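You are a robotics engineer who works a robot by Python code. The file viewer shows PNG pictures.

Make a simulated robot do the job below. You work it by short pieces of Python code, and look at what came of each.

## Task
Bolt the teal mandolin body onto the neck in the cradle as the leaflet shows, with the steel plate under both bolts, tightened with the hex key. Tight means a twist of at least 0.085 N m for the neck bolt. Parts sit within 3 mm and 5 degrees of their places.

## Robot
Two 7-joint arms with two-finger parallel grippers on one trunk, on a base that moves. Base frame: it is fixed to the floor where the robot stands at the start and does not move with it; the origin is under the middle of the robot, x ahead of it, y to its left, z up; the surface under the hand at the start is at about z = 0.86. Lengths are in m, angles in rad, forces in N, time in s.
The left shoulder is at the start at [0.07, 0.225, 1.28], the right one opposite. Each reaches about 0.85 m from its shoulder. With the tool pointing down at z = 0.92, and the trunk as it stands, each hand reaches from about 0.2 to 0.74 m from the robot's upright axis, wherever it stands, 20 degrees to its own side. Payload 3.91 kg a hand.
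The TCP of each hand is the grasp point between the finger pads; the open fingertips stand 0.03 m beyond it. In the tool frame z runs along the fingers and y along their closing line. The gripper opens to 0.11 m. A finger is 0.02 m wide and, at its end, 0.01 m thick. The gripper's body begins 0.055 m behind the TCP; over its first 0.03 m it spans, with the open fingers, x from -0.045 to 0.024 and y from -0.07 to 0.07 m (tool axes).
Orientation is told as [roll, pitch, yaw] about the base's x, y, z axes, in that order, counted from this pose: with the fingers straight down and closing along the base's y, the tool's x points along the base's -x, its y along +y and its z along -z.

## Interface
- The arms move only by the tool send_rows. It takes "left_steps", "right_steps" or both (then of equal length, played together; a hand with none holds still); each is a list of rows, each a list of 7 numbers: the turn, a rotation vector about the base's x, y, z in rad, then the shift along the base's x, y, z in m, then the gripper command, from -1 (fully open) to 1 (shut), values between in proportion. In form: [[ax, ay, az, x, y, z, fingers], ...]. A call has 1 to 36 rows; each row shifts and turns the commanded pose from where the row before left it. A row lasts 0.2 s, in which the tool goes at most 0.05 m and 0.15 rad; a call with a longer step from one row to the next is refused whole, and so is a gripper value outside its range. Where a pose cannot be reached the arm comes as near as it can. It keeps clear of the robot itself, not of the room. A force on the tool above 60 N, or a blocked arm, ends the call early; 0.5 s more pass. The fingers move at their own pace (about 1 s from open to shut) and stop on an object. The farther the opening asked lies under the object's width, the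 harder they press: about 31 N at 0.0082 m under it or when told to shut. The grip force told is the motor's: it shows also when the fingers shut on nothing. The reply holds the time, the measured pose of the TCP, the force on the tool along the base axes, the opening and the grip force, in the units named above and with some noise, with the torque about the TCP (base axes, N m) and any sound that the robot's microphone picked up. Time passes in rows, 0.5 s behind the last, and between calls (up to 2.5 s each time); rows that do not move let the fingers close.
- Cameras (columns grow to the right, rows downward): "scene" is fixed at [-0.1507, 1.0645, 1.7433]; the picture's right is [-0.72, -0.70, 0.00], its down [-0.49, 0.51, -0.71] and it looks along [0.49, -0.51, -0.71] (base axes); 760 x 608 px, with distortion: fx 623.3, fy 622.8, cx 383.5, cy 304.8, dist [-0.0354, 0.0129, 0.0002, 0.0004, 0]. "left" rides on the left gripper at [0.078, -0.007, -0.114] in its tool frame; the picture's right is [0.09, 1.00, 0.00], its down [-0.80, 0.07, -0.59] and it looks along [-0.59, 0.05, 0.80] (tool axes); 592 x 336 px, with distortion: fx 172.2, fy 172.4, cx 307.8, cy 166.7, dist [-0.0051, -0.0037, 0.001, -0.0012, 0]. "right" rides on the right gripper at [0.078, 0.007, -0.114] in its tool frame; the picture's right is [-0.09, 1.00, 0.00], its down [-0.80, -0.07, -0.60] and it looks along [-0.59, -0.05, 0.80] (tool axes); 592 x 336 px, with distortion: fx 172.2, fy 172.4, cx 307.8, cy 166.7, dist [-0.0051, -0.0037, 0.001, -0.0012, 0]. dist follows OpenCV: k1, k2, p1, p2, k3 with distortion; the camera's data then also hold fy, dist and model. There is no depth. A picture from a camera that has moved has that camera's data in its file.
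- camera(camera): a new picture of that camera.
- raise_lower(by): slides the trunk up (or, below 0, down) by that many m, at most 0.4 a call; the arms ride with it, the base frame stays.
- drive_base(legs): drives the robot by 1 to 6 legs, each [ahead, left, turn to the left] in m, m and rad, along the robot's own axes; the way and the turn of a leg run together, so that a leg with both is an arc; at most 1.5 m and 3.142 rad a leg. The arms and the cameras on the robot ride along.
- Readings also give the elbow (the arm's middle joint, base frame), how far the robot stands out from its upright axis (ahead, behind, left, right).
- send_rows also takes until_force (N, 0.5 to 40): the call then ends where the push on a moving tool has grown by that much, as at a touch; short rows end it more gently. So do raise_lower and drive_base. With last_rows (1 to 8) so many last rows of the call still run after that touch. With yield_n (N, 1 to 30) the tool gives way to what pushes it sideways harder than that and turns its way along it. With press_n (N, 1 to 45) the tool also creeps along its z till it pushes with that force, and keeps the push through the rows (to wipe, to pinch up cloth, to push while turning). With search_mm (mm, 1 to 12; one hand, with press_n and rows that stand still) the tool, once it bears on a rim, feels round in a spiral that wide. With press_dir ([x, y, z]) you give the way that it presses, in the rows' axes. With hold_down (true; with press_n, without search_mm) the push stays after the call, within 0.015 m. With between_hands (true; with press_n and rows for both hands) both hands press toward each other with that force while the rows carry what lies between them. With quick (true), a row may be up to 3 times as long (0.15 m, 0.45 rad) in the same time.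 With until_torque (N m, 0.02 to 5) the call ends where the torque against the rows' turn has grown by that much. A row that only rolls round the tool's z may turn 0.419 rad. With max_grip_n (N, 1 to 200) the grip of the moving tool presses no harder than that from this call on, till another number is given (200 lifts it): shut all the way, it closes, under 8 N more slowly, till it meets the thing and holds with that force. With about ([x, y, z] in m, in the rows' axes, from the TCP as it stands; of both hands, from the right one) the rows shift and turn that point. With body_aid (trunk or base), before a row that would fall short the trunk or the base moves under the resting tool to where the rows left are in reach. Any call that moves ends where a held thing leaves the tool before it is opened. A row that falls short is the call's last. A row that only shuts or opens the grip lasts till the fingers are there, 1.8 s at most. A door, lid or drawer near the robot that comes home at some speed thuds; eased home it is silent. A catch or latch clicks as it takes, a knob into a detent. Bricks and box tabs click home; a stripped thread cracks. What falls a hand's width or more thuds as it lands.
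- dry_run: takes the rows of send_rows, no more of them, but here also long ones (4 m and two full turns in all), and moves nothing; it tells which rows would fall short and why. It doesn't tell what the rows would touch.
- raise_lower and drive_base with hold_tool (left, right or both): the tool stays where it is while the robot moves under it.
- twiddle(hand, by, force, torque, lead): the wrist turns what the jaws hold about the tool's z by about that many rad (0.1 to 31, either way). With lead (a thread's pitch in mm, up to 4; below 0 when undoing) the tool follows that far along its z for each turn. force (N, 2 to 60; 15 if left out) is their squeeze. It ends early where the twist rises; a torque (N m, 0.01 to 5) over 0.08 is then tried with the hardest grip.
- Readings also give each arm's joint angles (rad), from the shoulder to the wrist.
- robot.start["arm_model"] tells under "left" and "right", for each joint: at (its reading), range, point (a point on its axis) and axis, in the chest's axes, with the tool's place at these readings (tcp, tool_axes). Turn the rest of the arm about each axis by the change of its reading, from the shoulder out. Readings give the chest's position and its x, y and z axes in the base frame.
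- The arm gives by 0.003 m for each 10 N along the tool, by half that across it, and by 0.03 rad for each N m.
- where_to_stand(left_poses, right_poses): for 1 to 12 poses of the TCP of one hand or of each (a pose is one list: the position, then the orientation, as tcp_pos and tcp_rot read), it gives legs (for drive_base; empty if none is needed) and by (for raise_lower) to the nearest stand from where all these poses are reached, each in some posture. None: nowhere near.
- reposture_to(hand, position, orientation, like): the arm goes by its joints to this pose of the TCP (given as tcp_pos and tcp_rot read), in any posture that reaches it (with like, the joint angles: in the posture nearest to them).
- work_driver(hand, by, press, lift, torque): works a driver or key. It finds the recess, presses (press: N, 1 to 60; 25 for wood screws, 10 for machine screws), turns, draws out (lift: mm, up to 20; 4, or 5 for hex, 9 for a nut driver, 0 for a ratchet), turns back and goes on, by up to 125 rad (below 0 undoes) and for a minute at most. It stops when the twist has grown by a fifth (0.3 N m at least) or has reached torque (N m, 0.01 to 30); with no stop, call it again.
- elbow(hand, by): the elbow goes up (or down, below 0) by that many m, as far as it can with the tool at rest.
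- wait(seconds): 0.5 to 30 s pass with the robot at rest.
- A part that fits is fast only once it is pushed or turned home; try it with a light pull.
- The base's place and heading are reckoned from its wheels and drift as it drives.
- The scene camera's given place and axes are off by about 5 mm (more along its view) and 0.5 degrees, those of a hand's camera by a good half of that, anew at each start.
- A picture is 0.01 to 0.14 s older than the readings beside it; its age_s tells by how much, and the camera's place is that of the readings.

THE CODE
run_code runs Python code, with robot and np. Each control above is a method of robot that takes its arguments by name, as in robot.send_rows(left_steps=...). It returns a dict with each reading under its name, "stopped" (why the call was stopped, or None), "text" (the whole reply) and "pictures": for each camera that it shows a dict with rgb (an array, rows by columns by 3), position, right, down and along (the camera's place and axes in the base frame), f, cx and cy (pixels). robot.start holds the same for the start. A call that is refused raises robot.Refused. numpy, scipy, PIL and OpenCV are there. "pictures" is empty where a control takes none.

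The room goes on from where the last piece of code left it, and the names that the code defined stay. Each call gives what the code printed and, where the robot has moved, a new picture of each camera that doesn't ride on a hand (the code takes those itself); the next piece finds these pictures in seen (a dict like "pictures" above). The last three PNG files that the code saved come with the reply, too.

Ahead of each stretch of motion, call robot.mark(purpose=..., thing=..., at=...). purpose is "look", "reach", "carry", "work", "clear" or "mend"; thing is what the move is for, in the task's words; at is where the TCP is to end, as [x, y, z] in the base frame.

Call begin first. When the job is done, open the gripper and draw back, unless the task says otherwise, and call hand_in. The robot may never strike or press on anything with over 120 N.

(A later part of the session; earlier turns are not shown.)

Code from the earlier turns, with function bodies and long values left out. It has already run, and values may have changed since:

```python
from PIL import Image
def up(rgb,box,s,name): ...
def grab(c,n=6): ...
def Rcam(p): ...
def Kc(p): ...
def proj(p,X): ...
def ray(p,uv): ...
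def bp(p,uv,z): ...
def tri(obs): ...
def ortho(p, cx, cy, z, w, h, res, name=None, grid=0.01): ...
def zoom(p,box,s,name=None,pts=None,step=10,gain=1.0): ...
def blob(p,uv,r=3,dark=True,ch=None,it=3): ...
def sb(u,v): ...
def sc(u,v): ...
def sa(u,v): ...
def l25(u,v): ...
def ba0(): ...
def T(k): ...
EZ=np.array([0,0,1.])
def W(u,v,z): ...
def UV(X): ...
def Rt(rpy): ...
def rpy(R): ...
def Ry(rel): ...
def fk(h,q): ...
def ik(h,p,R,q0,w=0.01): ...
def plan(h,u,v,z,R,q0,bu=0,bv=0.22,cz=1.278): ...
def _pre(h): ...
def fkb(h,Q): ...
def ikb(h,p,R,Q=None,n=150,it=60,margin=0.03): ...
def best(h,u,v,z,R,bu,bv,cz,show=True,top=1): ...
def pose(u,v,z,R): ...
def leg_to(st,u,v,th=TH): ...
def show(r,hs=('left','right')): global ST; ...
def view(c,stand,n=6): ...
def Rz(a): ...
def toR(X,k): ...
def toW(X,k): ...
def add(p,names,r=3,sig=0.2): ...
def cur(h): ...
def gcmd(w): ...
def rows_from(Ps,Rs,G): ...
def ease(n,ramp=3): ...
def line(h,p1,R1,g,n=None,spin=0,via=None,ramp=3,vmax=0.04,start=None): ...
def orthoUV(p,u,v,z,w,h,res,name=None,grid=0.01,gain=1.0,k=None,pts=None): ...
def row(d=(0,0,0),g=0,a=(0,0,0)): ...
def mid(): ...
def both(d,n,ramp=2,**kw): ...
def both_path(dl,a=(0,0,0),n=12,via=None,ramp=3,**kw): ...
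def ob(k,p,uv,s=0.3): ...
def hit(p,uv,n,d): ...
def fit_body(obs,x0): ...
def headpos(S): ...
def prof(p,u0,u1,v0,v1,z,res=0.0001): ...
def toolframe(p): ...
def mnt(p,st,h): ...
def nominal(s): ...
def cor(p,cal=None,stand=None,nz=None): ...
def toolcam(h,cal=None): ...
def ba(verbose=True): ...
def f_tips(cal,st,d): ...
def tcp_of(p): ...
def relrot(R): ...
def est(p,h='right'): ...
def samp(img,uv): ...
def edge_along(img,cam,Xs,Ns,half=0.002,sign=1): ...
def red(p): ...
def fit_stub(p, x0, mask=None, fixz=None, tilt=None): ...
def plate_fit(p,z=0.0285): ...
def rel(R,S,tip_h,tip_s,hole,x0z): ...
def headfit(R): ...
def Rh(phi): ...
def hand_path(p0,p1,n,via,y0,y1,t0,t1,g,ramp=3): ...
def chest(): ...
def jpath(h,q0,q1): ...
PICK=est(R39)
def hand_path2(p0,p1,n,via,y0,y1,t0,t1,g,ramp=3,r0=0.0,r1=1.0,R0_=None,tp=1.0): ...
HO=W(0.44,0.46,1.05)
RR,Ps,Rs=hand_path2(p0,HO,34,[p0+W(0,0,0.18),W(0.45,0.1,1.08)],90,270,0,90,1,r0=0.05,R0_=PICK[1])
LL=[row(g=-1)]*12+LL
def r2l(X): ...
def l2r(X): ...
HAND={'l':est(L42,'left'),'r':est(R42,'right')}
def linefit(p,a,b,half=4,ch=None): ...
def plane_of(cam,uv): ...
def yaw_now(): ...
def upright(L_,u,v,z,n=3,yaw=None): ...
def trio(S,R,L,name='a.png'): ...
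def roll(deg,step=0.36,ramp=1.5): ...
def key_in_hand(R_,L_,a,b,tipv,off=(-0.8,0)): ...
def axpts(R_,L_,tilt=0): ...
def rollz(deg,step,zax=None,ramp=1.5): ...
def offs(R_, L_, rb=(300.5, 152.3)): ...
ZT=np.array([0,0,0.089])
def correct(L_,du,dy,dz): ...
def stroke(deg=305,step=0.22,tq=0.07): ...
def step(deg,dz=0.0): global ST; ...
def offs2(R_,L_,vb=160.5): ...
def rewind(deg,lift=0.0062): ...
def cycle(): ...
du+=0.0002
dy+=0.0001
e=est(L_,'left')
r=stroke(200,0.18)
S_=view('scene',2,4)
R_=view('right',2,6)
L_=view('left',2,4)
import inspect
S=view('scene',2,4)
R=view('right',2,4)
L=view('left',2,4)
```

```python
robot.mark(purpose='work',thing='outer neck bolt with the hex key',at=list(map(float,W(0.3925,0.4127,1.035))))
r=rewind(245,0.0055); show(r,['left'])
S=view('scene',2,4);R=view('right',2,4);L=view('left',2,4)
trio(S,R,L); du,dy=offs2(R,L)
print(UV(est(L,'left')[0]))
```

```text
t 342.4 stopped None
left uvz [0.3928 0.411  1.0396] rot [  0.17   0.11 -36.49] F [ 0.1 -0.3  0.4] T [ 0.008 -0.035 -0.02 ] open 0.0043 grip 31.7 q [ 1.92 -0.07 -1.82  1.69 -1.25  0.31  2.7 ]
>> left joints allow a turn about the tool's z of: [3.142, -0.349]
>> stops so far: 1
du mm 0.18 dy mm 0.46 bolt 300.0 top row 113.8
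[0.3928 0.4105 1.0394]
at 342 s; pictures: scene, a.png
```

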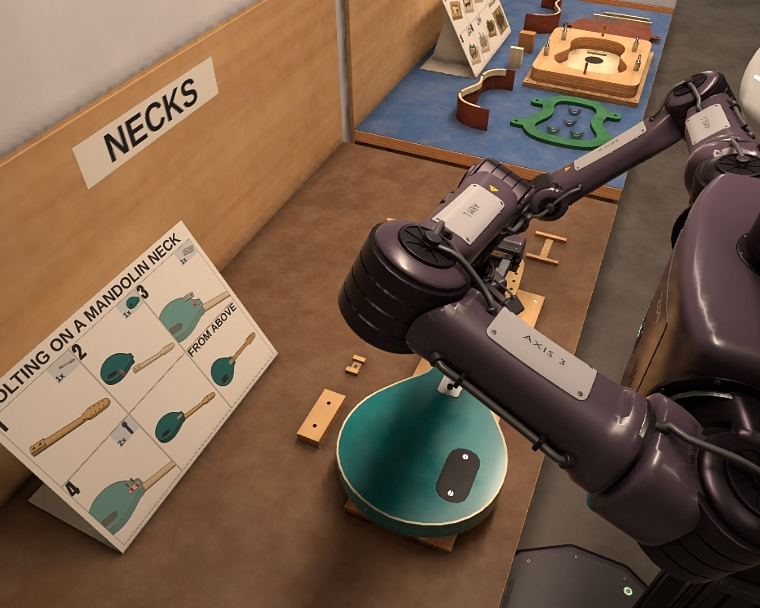

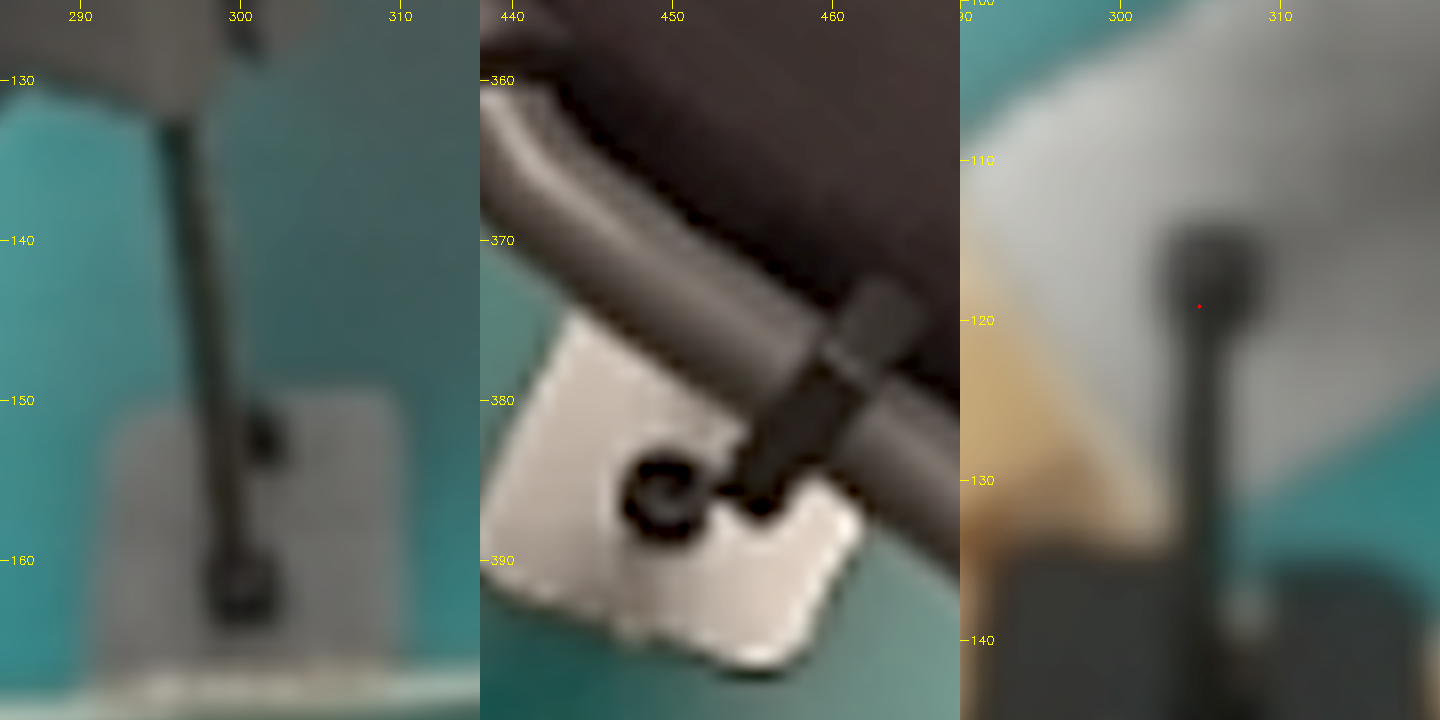

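```python
r=correct(L,du,dy+0.0002,-0.0005)
r=stroke(240,step=0.16,tq=0.07); show(r,['left'])
S=view('scene',2,4);R=view('right',2,4);L=view('left',2,4)
trio(S,R,L)
```

```text
correct mm 0.18 0.68 tilt [-0.1169 -0.1104 -0.0718]
t 345.1 stopped stopped in row 8 (left hand): the torque grew by the amount asked; the commanded pose is now the measured one
left uvz [0.393  0.4111 1.0358] rot [ -0.4    0.23 -64.39] F [-0.1  0.3 -0.5] T [-0.023  0.051 -0.03 ] open 0.0043 grip 30.7 q [ 1.95 -0.08 -1.87  1.7  -1.2   0.34  2.23]
>> left joints allow a turn about the tool's z of: [2.793, -0.873]
>> stops so far: 1
>> stopped in row 8 (left hand): the torque grew by the amount asked; the commanded pose is now the measured one
at 345 s; pictures: scene, a.png
```

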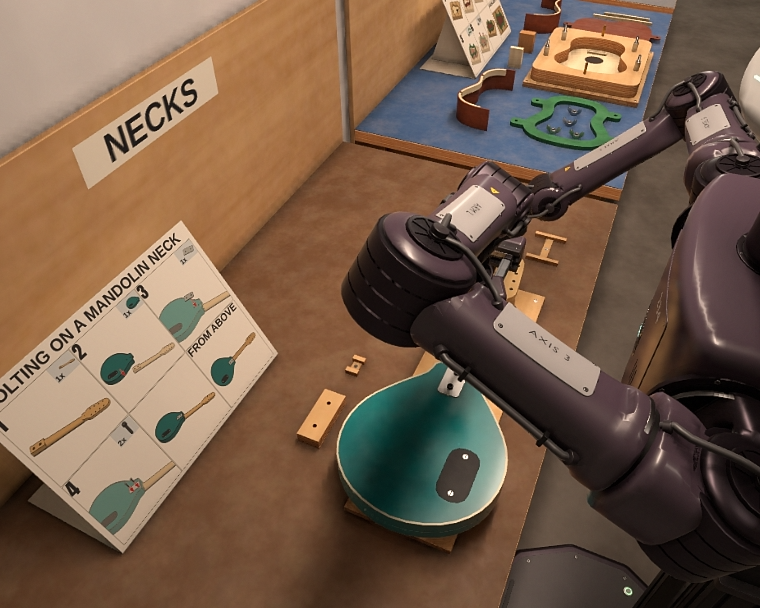

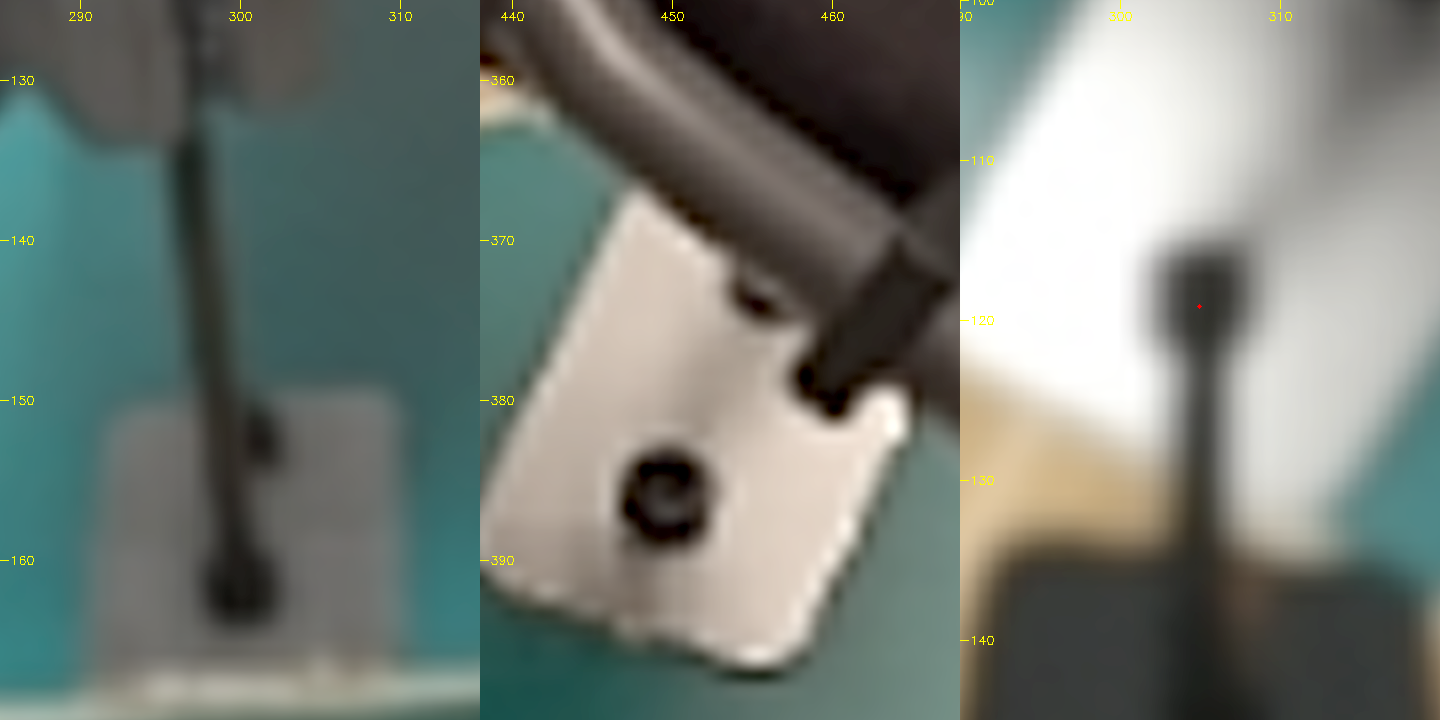

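```python
T=step(-5,-0.001)
for i in range(3):
    if T>0.13: break
    T=step(-5 if T<0.07 else -4)
```

```text
yaw -69.2 T [0.064 0.029 0.11 ] F [-0.7  1.1  4. ] open 0.0043 z 1.0357 None ['stops so far: 1']
yaw -73.0 T [0.023 0.119 0.16 ] F [-2.   1.4  3.5] open 0.0043 z 1.0357 None ['stops so far: 1']
at 347 s; pictures: scene
```

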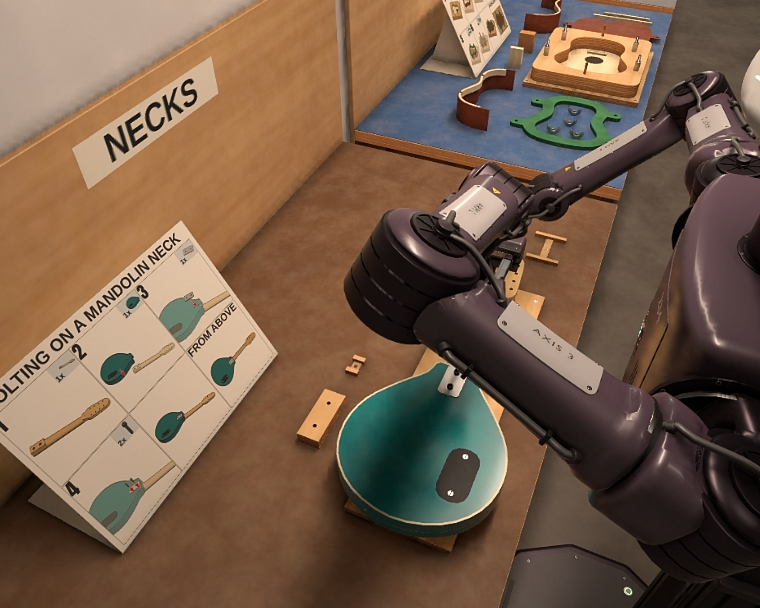

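```python
Ts=[]
for i in range(2):
    r=robot.wait(seconds=0.5); Ts.append(UV(r['left_wrist_torque']))
show(r); print(np.round(Ts,3))
S=view('scene',2,4);R=view('right',2,4);L=view('left',2,4)
trio(S,R,L)
Image.fromarray(L['rgb'].astype(np.uint8)).resize((1184,672)).save('b.png')
print('HO',UV(HO),'PICK',UV(PICK) if np.ndim(PICK)==1 else PICK, type(HAND), len(RR),len(LL))
print(HAND if not isinstance(HAND,dict) else HAND.keys())
print(np.round(np.array(RR),4)); print(np.round(np.array(LL),4))
```

```text
t 348.2 stopped None
left uvz [0.3927 0.411  1.0357] rot [ -0.4    0.06 -73.15] F [-1.2  1.   3.1] T [0.032 0.084 0.09 ] open 0.0043 grip 31.6 q [ 1.96 -0.08 -1.88  1.7  -1.18  0.35  2.08]
right uvz [0.4138 0.2761 1.0427] rot [-107.83   89.78  161.94] F [ 0.9 -0.4  0.1] T [ 0.008 -0.035  0.02 ] open 0.0594 grip 0.2 q [ 1.41  1.45 -2.14  1.8   0.2   1.22 -2.1 ]
>> stops so far: 1
[[0.055 0.118 0.12 ]
 [0.032 0.084 0.09 ]]
Traceback (most recent call last):
  File "code98", line 8, in <module>
    print('HO',UV(HO),'PICK',UV(PICK) if np.ndim(PICK)==1 else PICK, type(HAND), len(RR),len(LL))
                                         ~~~~~~~^^^^^^
ValueError: setting an array element with a sequence. The requested array has an inhomogeneous shape after 2 dimensions. The detected shape was (2, 3) + inhomogeneous part.
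at 348 s; pictures: scene, a.png, b.png
```

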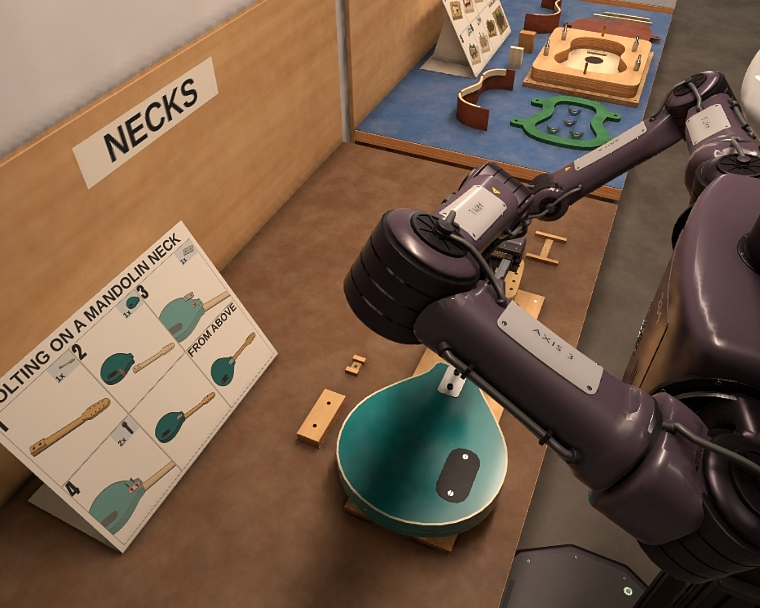

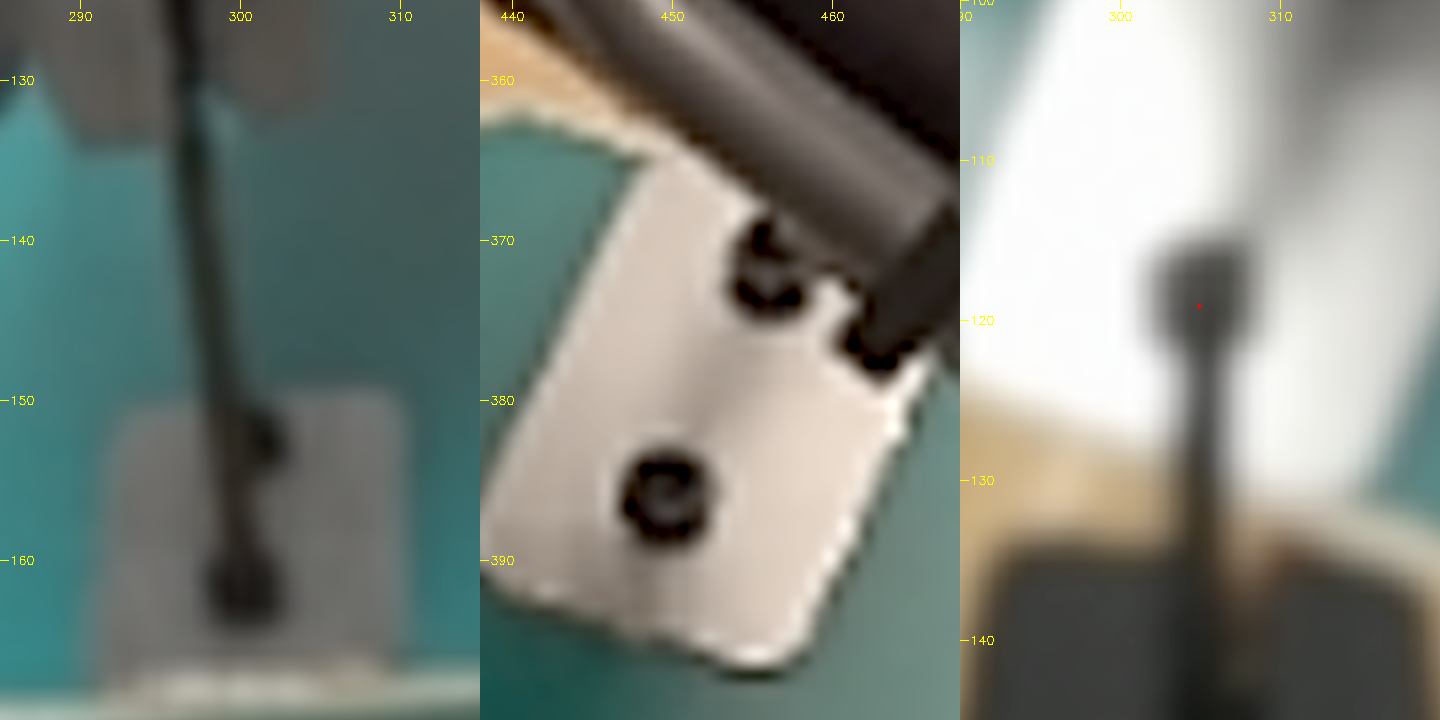

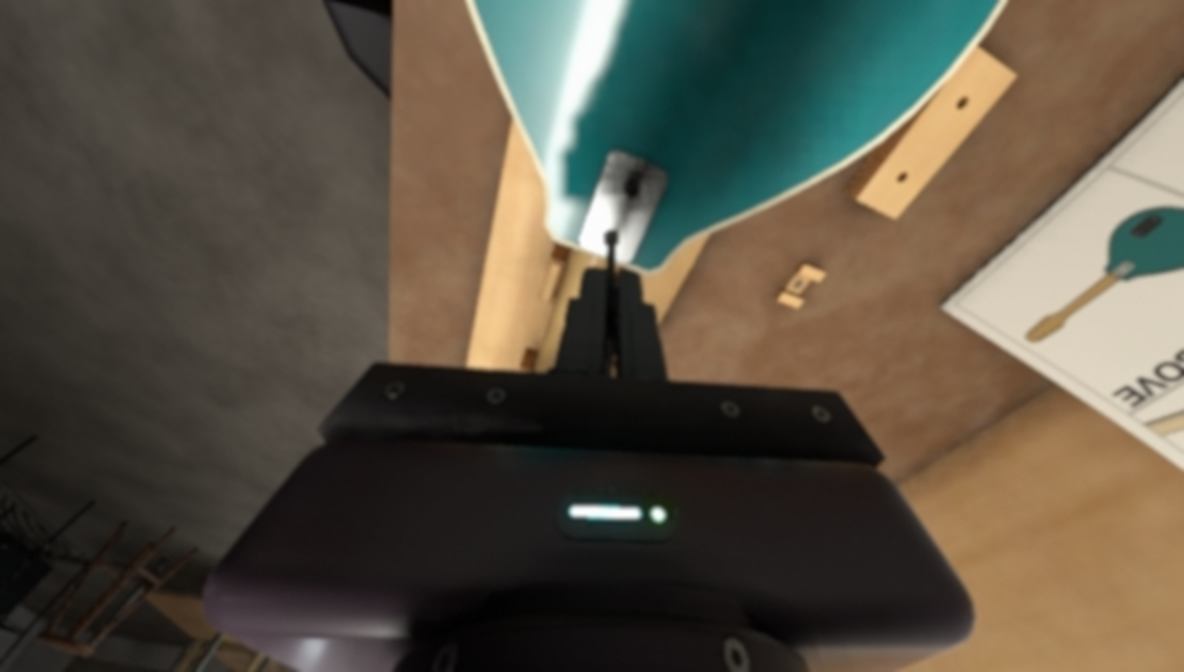

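```python
T=step(-3.5)
print('HO',UV(HO)); print('PICK',UV(PICK[0]),relrot(PICK[1])); print(type(HAND), len(RR),len(LL))
try:
    for x in HAND: 
        print(x if not isinstance(x,tuple) else (UV(x[0]),relrot(x[1])))
except Exception as e: print(e)
print(np.round(np.array(RR),4)[[0,1,2,-3,-2,-1]]); print(np.round(np.array(LL),4)[[0,1,2,-3,-2,-1]])
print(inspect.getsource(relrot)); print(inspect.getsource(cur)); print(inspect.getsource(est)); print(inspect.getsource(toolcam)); print(ZT)
```

```text
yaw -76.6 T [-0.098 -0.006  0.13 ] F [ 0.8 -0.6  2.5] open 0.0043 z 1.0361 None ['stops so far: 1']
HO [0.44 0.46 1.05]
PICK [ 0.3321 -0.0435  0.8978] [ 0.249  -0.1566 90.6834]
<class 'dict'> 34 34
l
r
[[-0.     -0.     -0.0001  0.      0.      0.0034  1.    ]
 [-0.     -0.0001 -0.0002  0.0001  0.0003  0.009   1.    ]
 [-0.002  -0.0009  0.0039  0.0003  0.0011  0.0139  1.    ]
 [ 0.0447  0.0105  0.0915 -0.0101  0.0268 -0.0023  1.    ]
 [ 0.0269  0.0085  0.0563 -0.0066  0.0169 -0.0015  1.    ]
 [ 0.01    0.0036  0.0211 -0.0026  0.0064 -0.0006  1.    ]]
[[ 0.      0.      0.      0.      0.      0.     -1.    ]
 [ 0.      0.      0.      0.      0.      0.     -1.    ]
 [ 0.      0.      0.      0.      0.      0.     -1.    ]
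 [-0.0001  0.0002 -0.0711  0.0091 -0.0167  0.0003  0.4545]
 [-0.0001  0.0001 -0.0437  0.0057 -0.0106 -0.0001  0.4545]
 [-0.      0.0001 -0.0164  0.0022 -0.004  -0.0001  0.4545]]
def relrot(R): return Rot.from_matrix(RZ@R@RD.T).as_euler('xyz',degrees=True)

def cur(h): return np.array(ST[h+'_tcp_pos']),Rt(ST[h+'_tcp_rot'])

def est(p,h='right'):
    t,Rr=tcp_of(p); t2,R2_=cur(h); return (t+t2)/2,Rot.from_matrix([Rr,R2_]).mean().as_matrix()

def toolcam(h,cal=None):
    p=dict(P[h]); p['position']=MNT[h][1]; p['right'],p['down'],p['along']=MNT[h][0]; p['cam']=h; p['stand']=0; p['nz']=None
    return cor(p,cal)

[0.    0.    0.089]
at 349 s; pictures: scene
```

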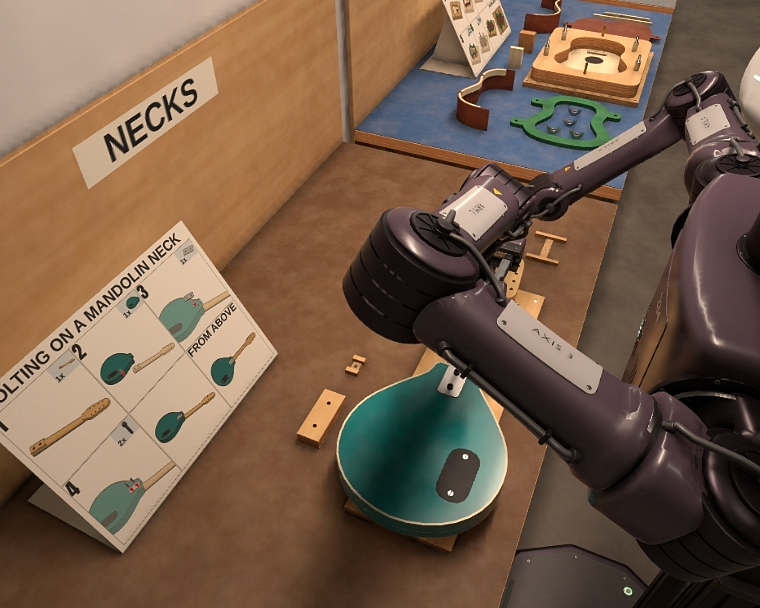

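```python
def tq(n=12):
    A=[]
    for i in range(n):
        r=robot.camera(camera='left')
        if 'left_wrist_torque' not in r: print(r.keys()); break
        A.append(np.r_[r['time'],UV(r['left_wrist_torque']),UV(r['left_contact_force']),r['left_opening']])
    return np.array(A)
A=tq(); print(np.round(A,3)); 
if len(A): print(A.mean(0))
S=view('scene',2,4);R=view('right',2,4);L=view('left',2,4)
Image.fromarray(np.hstack([zoom(R,(260,60,330,175),7,gain=1.8),zoom(L,(270,100,340,215),7,gain=2.0)])).save('a.png')
```

```text
dict_keys(['stopped', 'text', 'taken', 'pictures'])
[]
at 349 s; pictures: a.png
```

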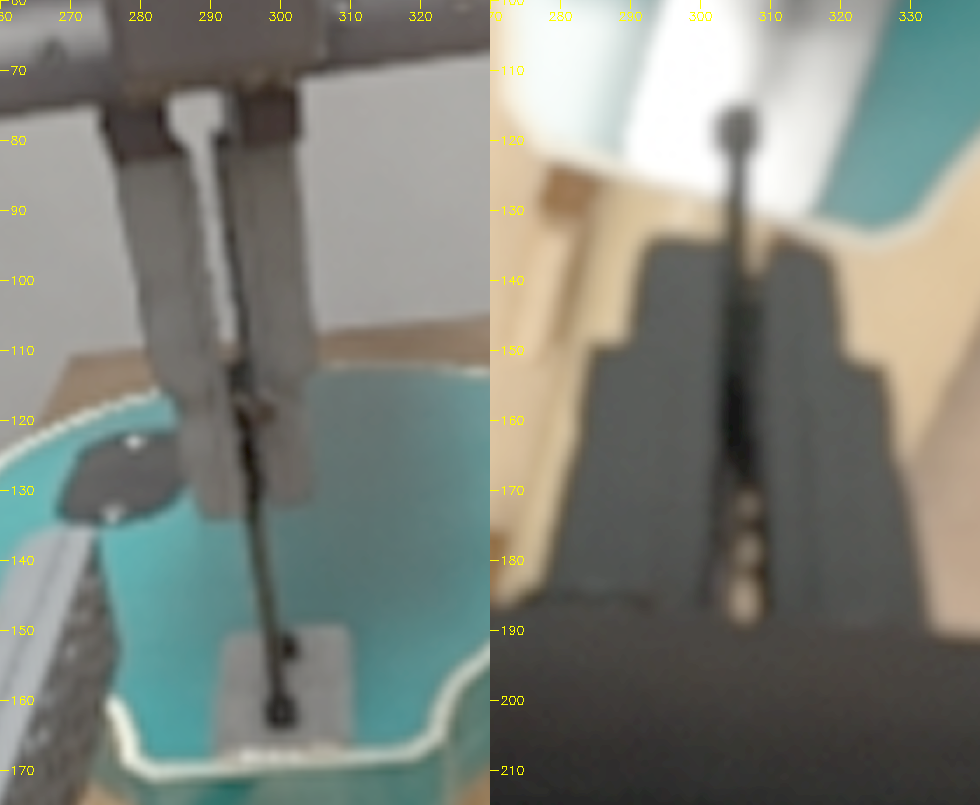

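```python
Ts=[]
for i in range(3):
    r=robot.wait(seconds=0.5); Ts.append(np.r_[UV(r['left_wrist_torque']),UV(r['right_wrist_torque'])])
show(r); print(np.round(Ts,3),np.mean(Ts,0))
print(r['text'])
for k in HAND: print(k,UV(HAND[k][0]),relrot(HAND[k][1]))
```

```text
t 350.8 stopped None
left uvz [0.3925 0.4124 1.0361] rot [ -0.    -0.4  -76.59] F [ 0.9 -0.4  1.7] T [-0.071 -0.048  0.13 ] open 0.0043 grip 31.3 q [ 1.97 -0.08 -1.88  1.72 -1.17  0.34  2.04]
right uvz [0.4141 0.276  1.0426] rot [-109.09   89.67  160.74] F [1.4 0.3 0.3] T [0.004 0.009 0.   ] open 0.0594 grip 0.1 q [ 1.41  1.45 -2.14  1.8   0.2   1.22 -2.1 ]
>> stops so far: 1
[[-0.094 -0.05   0.18  -0.021  0.029  0.04 ]
 [-0.098 -0.091  0.11   0.015 -0.016 -0.03 ]
 [-0.071 -0.048  0.13   0.004  0.009  0.   ]] [-0.0877 -0.0633  0.14   -0.0008  0.0074  0.0033]
time: 350.8
left_tcp_pos: [0.2232, 0.5237, 1.0361]
left_tcp_rot: [0.0, -0.007, -0.979]
left_contact_force: [1.0, 0.0, 1.7]
left_mean force: [0.95, -0.13, 2.2]
left_wrist_torque: [-0.05, -0.07, 0.13]
left_opening: 0.0043
left_grasp_force: 31.3
left_joint angles: [1.972, -0.079, -1.881, 1.717, -1.166, 0.34, 2.037]
left_elbow: [0.1042, 0.7755, 1.3948]
right_tcp_pos: [0.2912, 0.4035, 1.0426]
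right_tcp_rot: [-1.904, 1.565, -3.12]
right_contact_force: [1.2, 0.8, 0.3]
right_mean force: [0.52, -0.07, 0.22]
right_wrist_torque: [0.0, 0.01, 0.0]
right_opening: 0.0594
right_grasp_force: 0.1
right_joint angles: [1.414, 1.452, -2.136, 1.805, 0.202, 1.223, -2.1]
right_elbow: [0.1397, 0.0386, 1.2613]
trunk travel left (down, up): [-0.779, 0.161]
robot x, y, heading: [-0.1596, 0.4775, 0.365]
stands out: [0.446, 0.265, 0.281, 0.588]
chest position: [-0.1514, 0.4824, 1.2845]
chest axes: [[0.9347, 0.3553, -0.0035], [-0.3553, 0.9348, 0.0024], [0.0041, -0.001, 1.0]]
stops so far: 1
l [0.4387 0.486  1.1137] [  0.3099  -0.0571 179.7632]
r [0.4392 0.462  1.0494] [ -24.1465   89.8317 -113.8245]
at 351 s; pictures: scene
```

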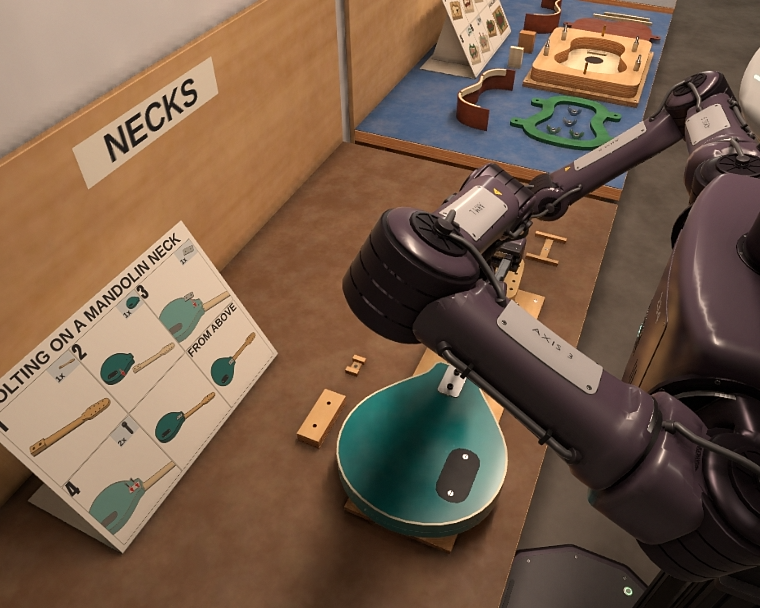

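```python
pl,Rl=cur('left'); pr,Rr_=cur('right')
Lt=W(0.4389,0.486,1.1137); Rt_=W(0.4392,0.4612,1.0494)
l0=[row(g=1,a=(0,0,np.radians(3.5)))]*2+[row((0,0,0.004),1),row((0,0,0.009),1)]
st=(pl+W(0,0,0.0125),Ry(yaw_now()+7))
l1=line('left',Lt,Ry(180),1,n=17,via=[st[0]+W(0,0,0.06)],ramp=2,start=st)
LB=l0+l1
g0=gcmd(0.06); g1=gcmd(0.03)
r1=line('right',Rt_,Rh(90),g1,n=15,via=[W(0.4392,0.36,1.0494)],ramp=4)
for i,x in enumerate(r1): x[6]=float(g0+(g1-g0)*min(1,(i+1)/8))
RB=[row(g=g0)]*11+r1
LB=LB+[row(g=1)]*(len(RB)-len(LB))
A=np.array(LB);B=np.array(RB)
print(len(LB),np.linalg.norm(A[:,:3],axis=1).max(),np.linalg.norm(A[:,3:6],axis=1).max(),np.linalg.norm(B[:,3:6],axis=1).max())
for i,(a,b,c) in enumerate(zip(pl+np.cumsum(A[:,3:6],0),pr+np.cumsum(B[:,3:6],0),np.degrees(np.cumsum(A[:,2])))): print(i,UV(a),round(yaw_now()+c),UV(b))
print(robot.dry_run(left_steps=LB,right_steps=RB)['text'])
```

```text
26 0.12677455293227388 0.010347543060906005 0.017393312069461365
0 [0.3925 0.4124 1.0361] -73 [0.4141 0.276  1.0426]
1 [0.3925 0.4124 1.0361] -70 [0.4141 0.276  1.0426]
2 [0.3925 0.4124 1.0401] -70 [0.4141 0.276  1.0426]
3 [0.3925 0.4124 1.0491] -70 [0.4141 0.276  1.0426]
4 [0.3925 0.4124 1.0514] -72 [0.4141 0.276  1.0426]
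5 [0.3927 0.4128 1.0575] -78 [0.4141 0.276  1.0426]
6 [0.3934 0.4138 1.0646] -85 [0.4141 0.276  1.0426]
7 [0.3944 0.4154 1.0713] -92 [0.4141 0.276  1.0426]
8 [0.3958 0.4177 1.0775] -99 [0.4141 0.276  1.0426]
9 [0.3977 0.4207 1.0832] -107 [0.4141 0.276  1.0426]
10 [0.3999 0.4242 1.0884] -114 [0.4141 0.276  1.0426]
11 [0.4026 0.4284 1.0932] -121 [0.4147 0.2782 1.0428]
12 [0.4057 0.4333 1.0975] -128 [0.4165 0.2843 1.0433]
13 [0.4091 0.4388 1.1013] -136 [0.4192 0.2942 1.044 ]
14 [0.413  0.4449 1.1046] -143 [0.4226 0.3081 1.0449]
15 [0.4172 0.4516 1.1075] -150 [0.4261 0.3238 1.0458]
16 [0.4219 0.459  1.1098] -157 [0.4291 0.3398 1.0467]
17 [0.427  0.4671 1.1117] -165 [0.4317 0.3561 1.0474]
18 [0.4324 0.4757 1.1132] -172 [0.434  0.3726 1.048 ]
19 [0.4371 0.4831 1.114 ] -178 [0.4358 0.3894 1.0485]
20 [0.4389 0.486  1.1142] -180 [0.4373 0.4065 1.0489]
21 [0.4389 0.486  1.1142] -180 [0.4383 0.4239 1.0492]
22 [0.4389 0.486  1.1142] -180 [0.4389 0.4397 1.0493]
23 [0.4389 0.486  1.1142] -180 [0.4391 0.4513 1.0494]
24 [0.4389 0.486  1.1142] -180 [0.4392 0.4585 1.0494]
25 [0.4389 0.486  1.1142] -180 [0.4392 0.4612 1.0494]
every row is in reach
at 351 s; pictures: scene
```

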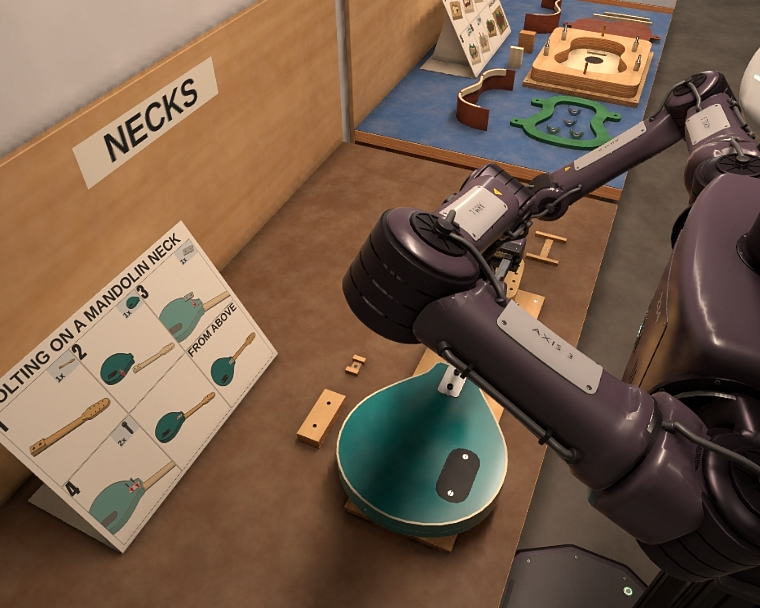

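```python
robot.mark(purpose='carry',thing='hex key, back to the right hand',at=list(map(float,Lt)))
r=robot.send_rows(left_steps=LB,right_steps=RB); show(r)
S=view('scene',2,4);R=view('right',2,4);L=view('left',2,4)
el=est(L,'left'); er=est(R,'right')
print('left',UV(el[0]),relrot(el[1])); print('right',UV(er[0]))
print('key axis in right tool',er[1].T@(el[0]-er[0]),er[1].T@(el[0]+el[1]@ZT-er[0]))
Image.fromarray(zoom(R,(230,40,380,200),6,gain=1.6,pts=np.array([[254,69],[309.8,168]]))).save('a.png')
Image.fromarray(zoom(L,(240,70,380,210),6,gain=1.6)).save('b.png')
Image.fromarray(zoom(S,(400,280,520,420),7,gain=1.3)).save('c.png')
```

```text
t 356.4 stopped None
left uvz [0.4396 0.4854 1.1129] rot [ -0.34   0.06 179.99] F [ 0.9  0.4 -0.8] T [0.013 0.006 0.03 ] open 0.0043 grip 31.3 q [ 2.38  0.06 -2.13  1.82 -0.9   0.66  0.18]
right uvz [0.4386 0.4608 1.0499] rot [-110.35   89.84  159.76] F [ 0.2 -0.4  0. ] T [ 0.015 -0.016  0.02 ] open 0.0295 grip 0.1 q [ 1.34  1.06 -2.06  1.92  0.32  0.74 -2.02]
>> left joints allow a turn about the tool's z of: [3.491, -2.967]
>> right joints allow a turn about the tool's z of: [5.585, -1.047]
>> stops so far: 1
left [0.439  0.4848 1.1124] [ -0.374    0.0294 179.975 ]
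right [0.4386 0.4618 1.0499]
key axis in right tool [0.0624 0.0002 0.0231] [-0.0265  0.0005  0.0236]
at 356 s; pictures: scene, a.png, b.png, c.png
```

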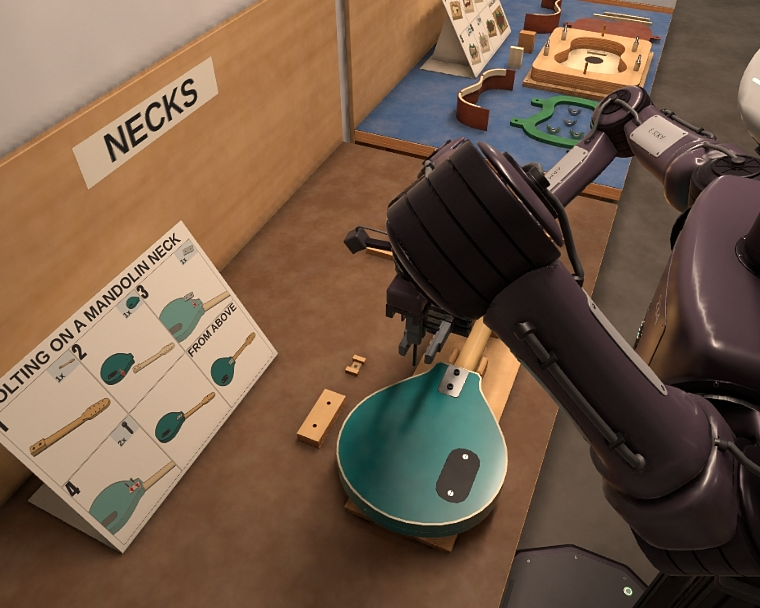

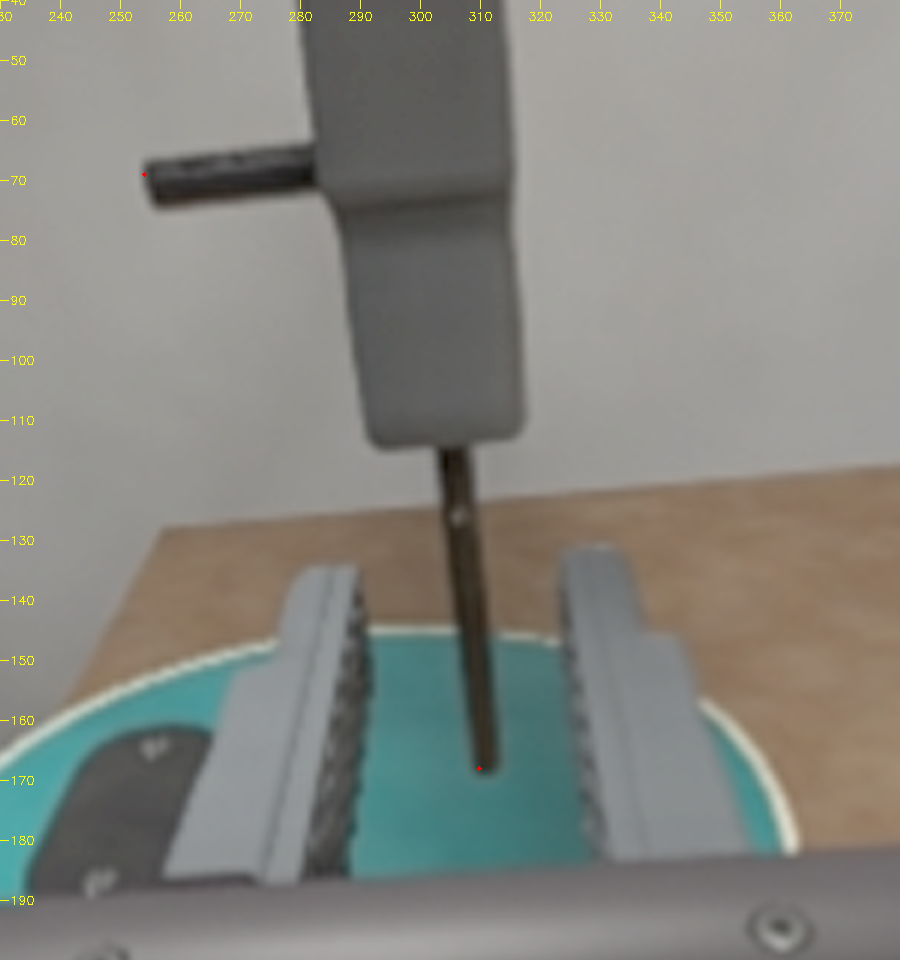

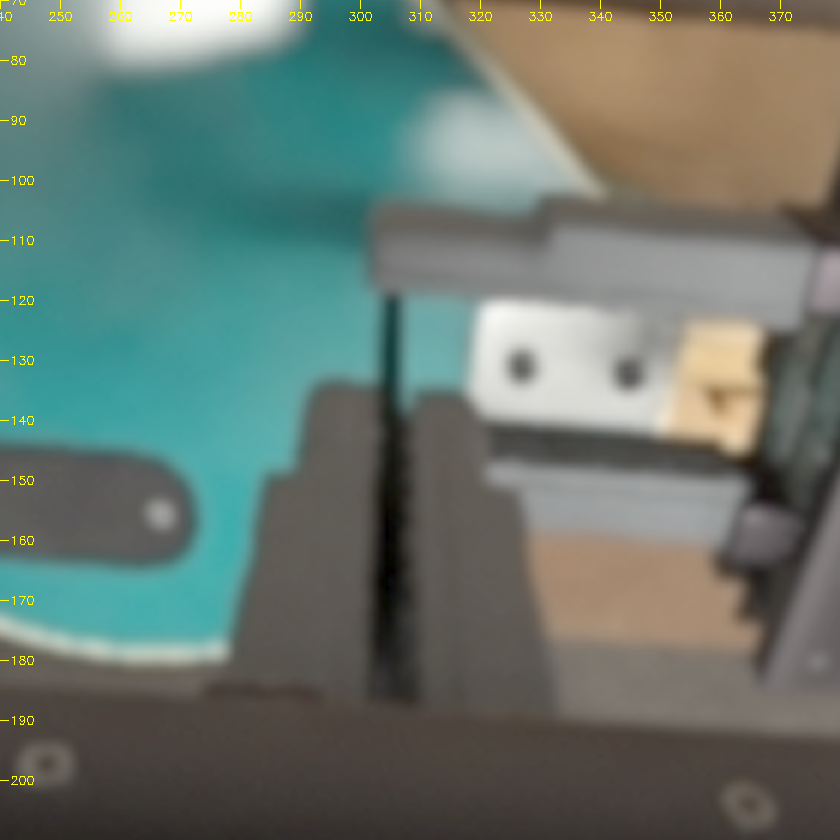

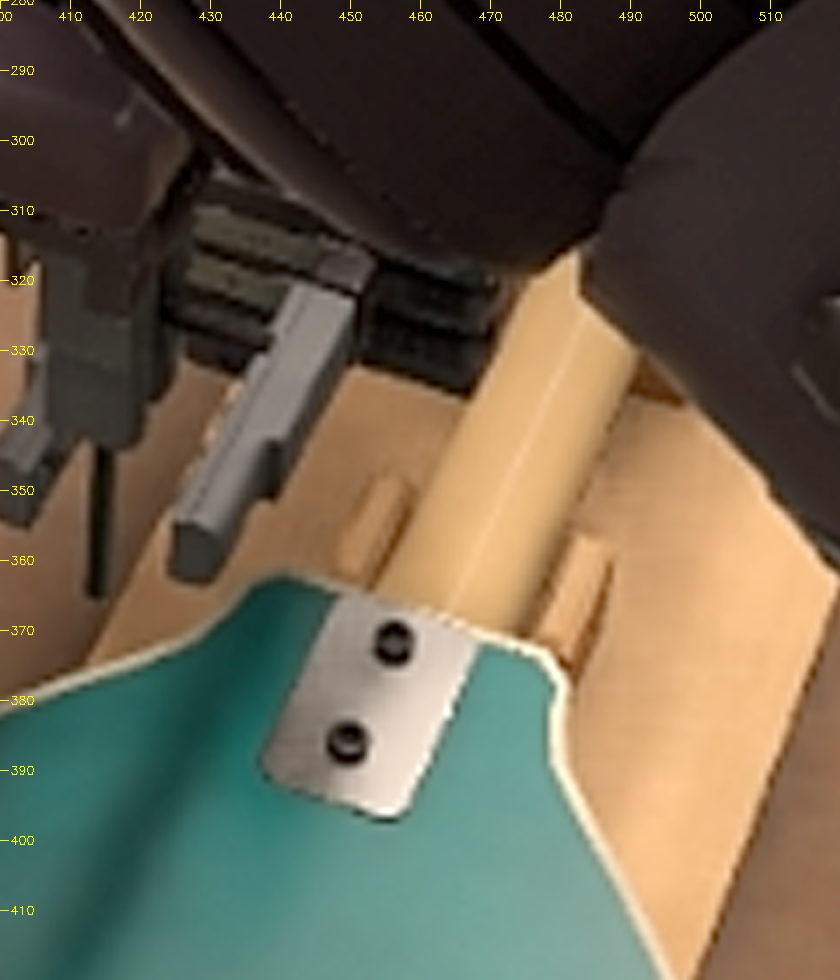

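```python
robot.mark(purpose='reach',thing='hex key',at=list(map(float,Rt_)))
r=robot.send_rows(right_steps=[row((0.0006,0,0),gcmd(0.016)),row(g=1)]); show(r)
R=view('right',2,4);L=view('left',2,4)
Image.fromarray(np.hstack([zoom(R,(240,50,350,190),6,gain=1.6,pts=np.array([[254,69],[309.8,168]])),zoom(L,(270,70,380,210),6,gain=1.6)])).save('a.png')
```

```text
t 359.3 stopped None
left uvz [0.4392 0.4856 1.1127] rot [ -0.52  -0.17 179.87] F [-1.9 -0.  -0.1] T [ 0.007  0.104 -0.02 ] open 0.0043 grip 31.1 q [ 2.38  0.06 -2.13  1.82 -0.9   0.66  0.18]
right uvz [0.4389 0.4606 1.0495] rot [146.73  89.67  56.62] F [ 1.5 -0.2 -0.7] T [-0.005 -0.041 -0.03 ] open 0.0048 grip 19.4 q [ 1.34  1.06 -2.05  1.92  0.32  0.74 -2.02]
>> right joints allow a turn about the tool's z of: [5.585, -1.222]
>> stops so far: 1
at 359 s; pictures: scene, a.png
```

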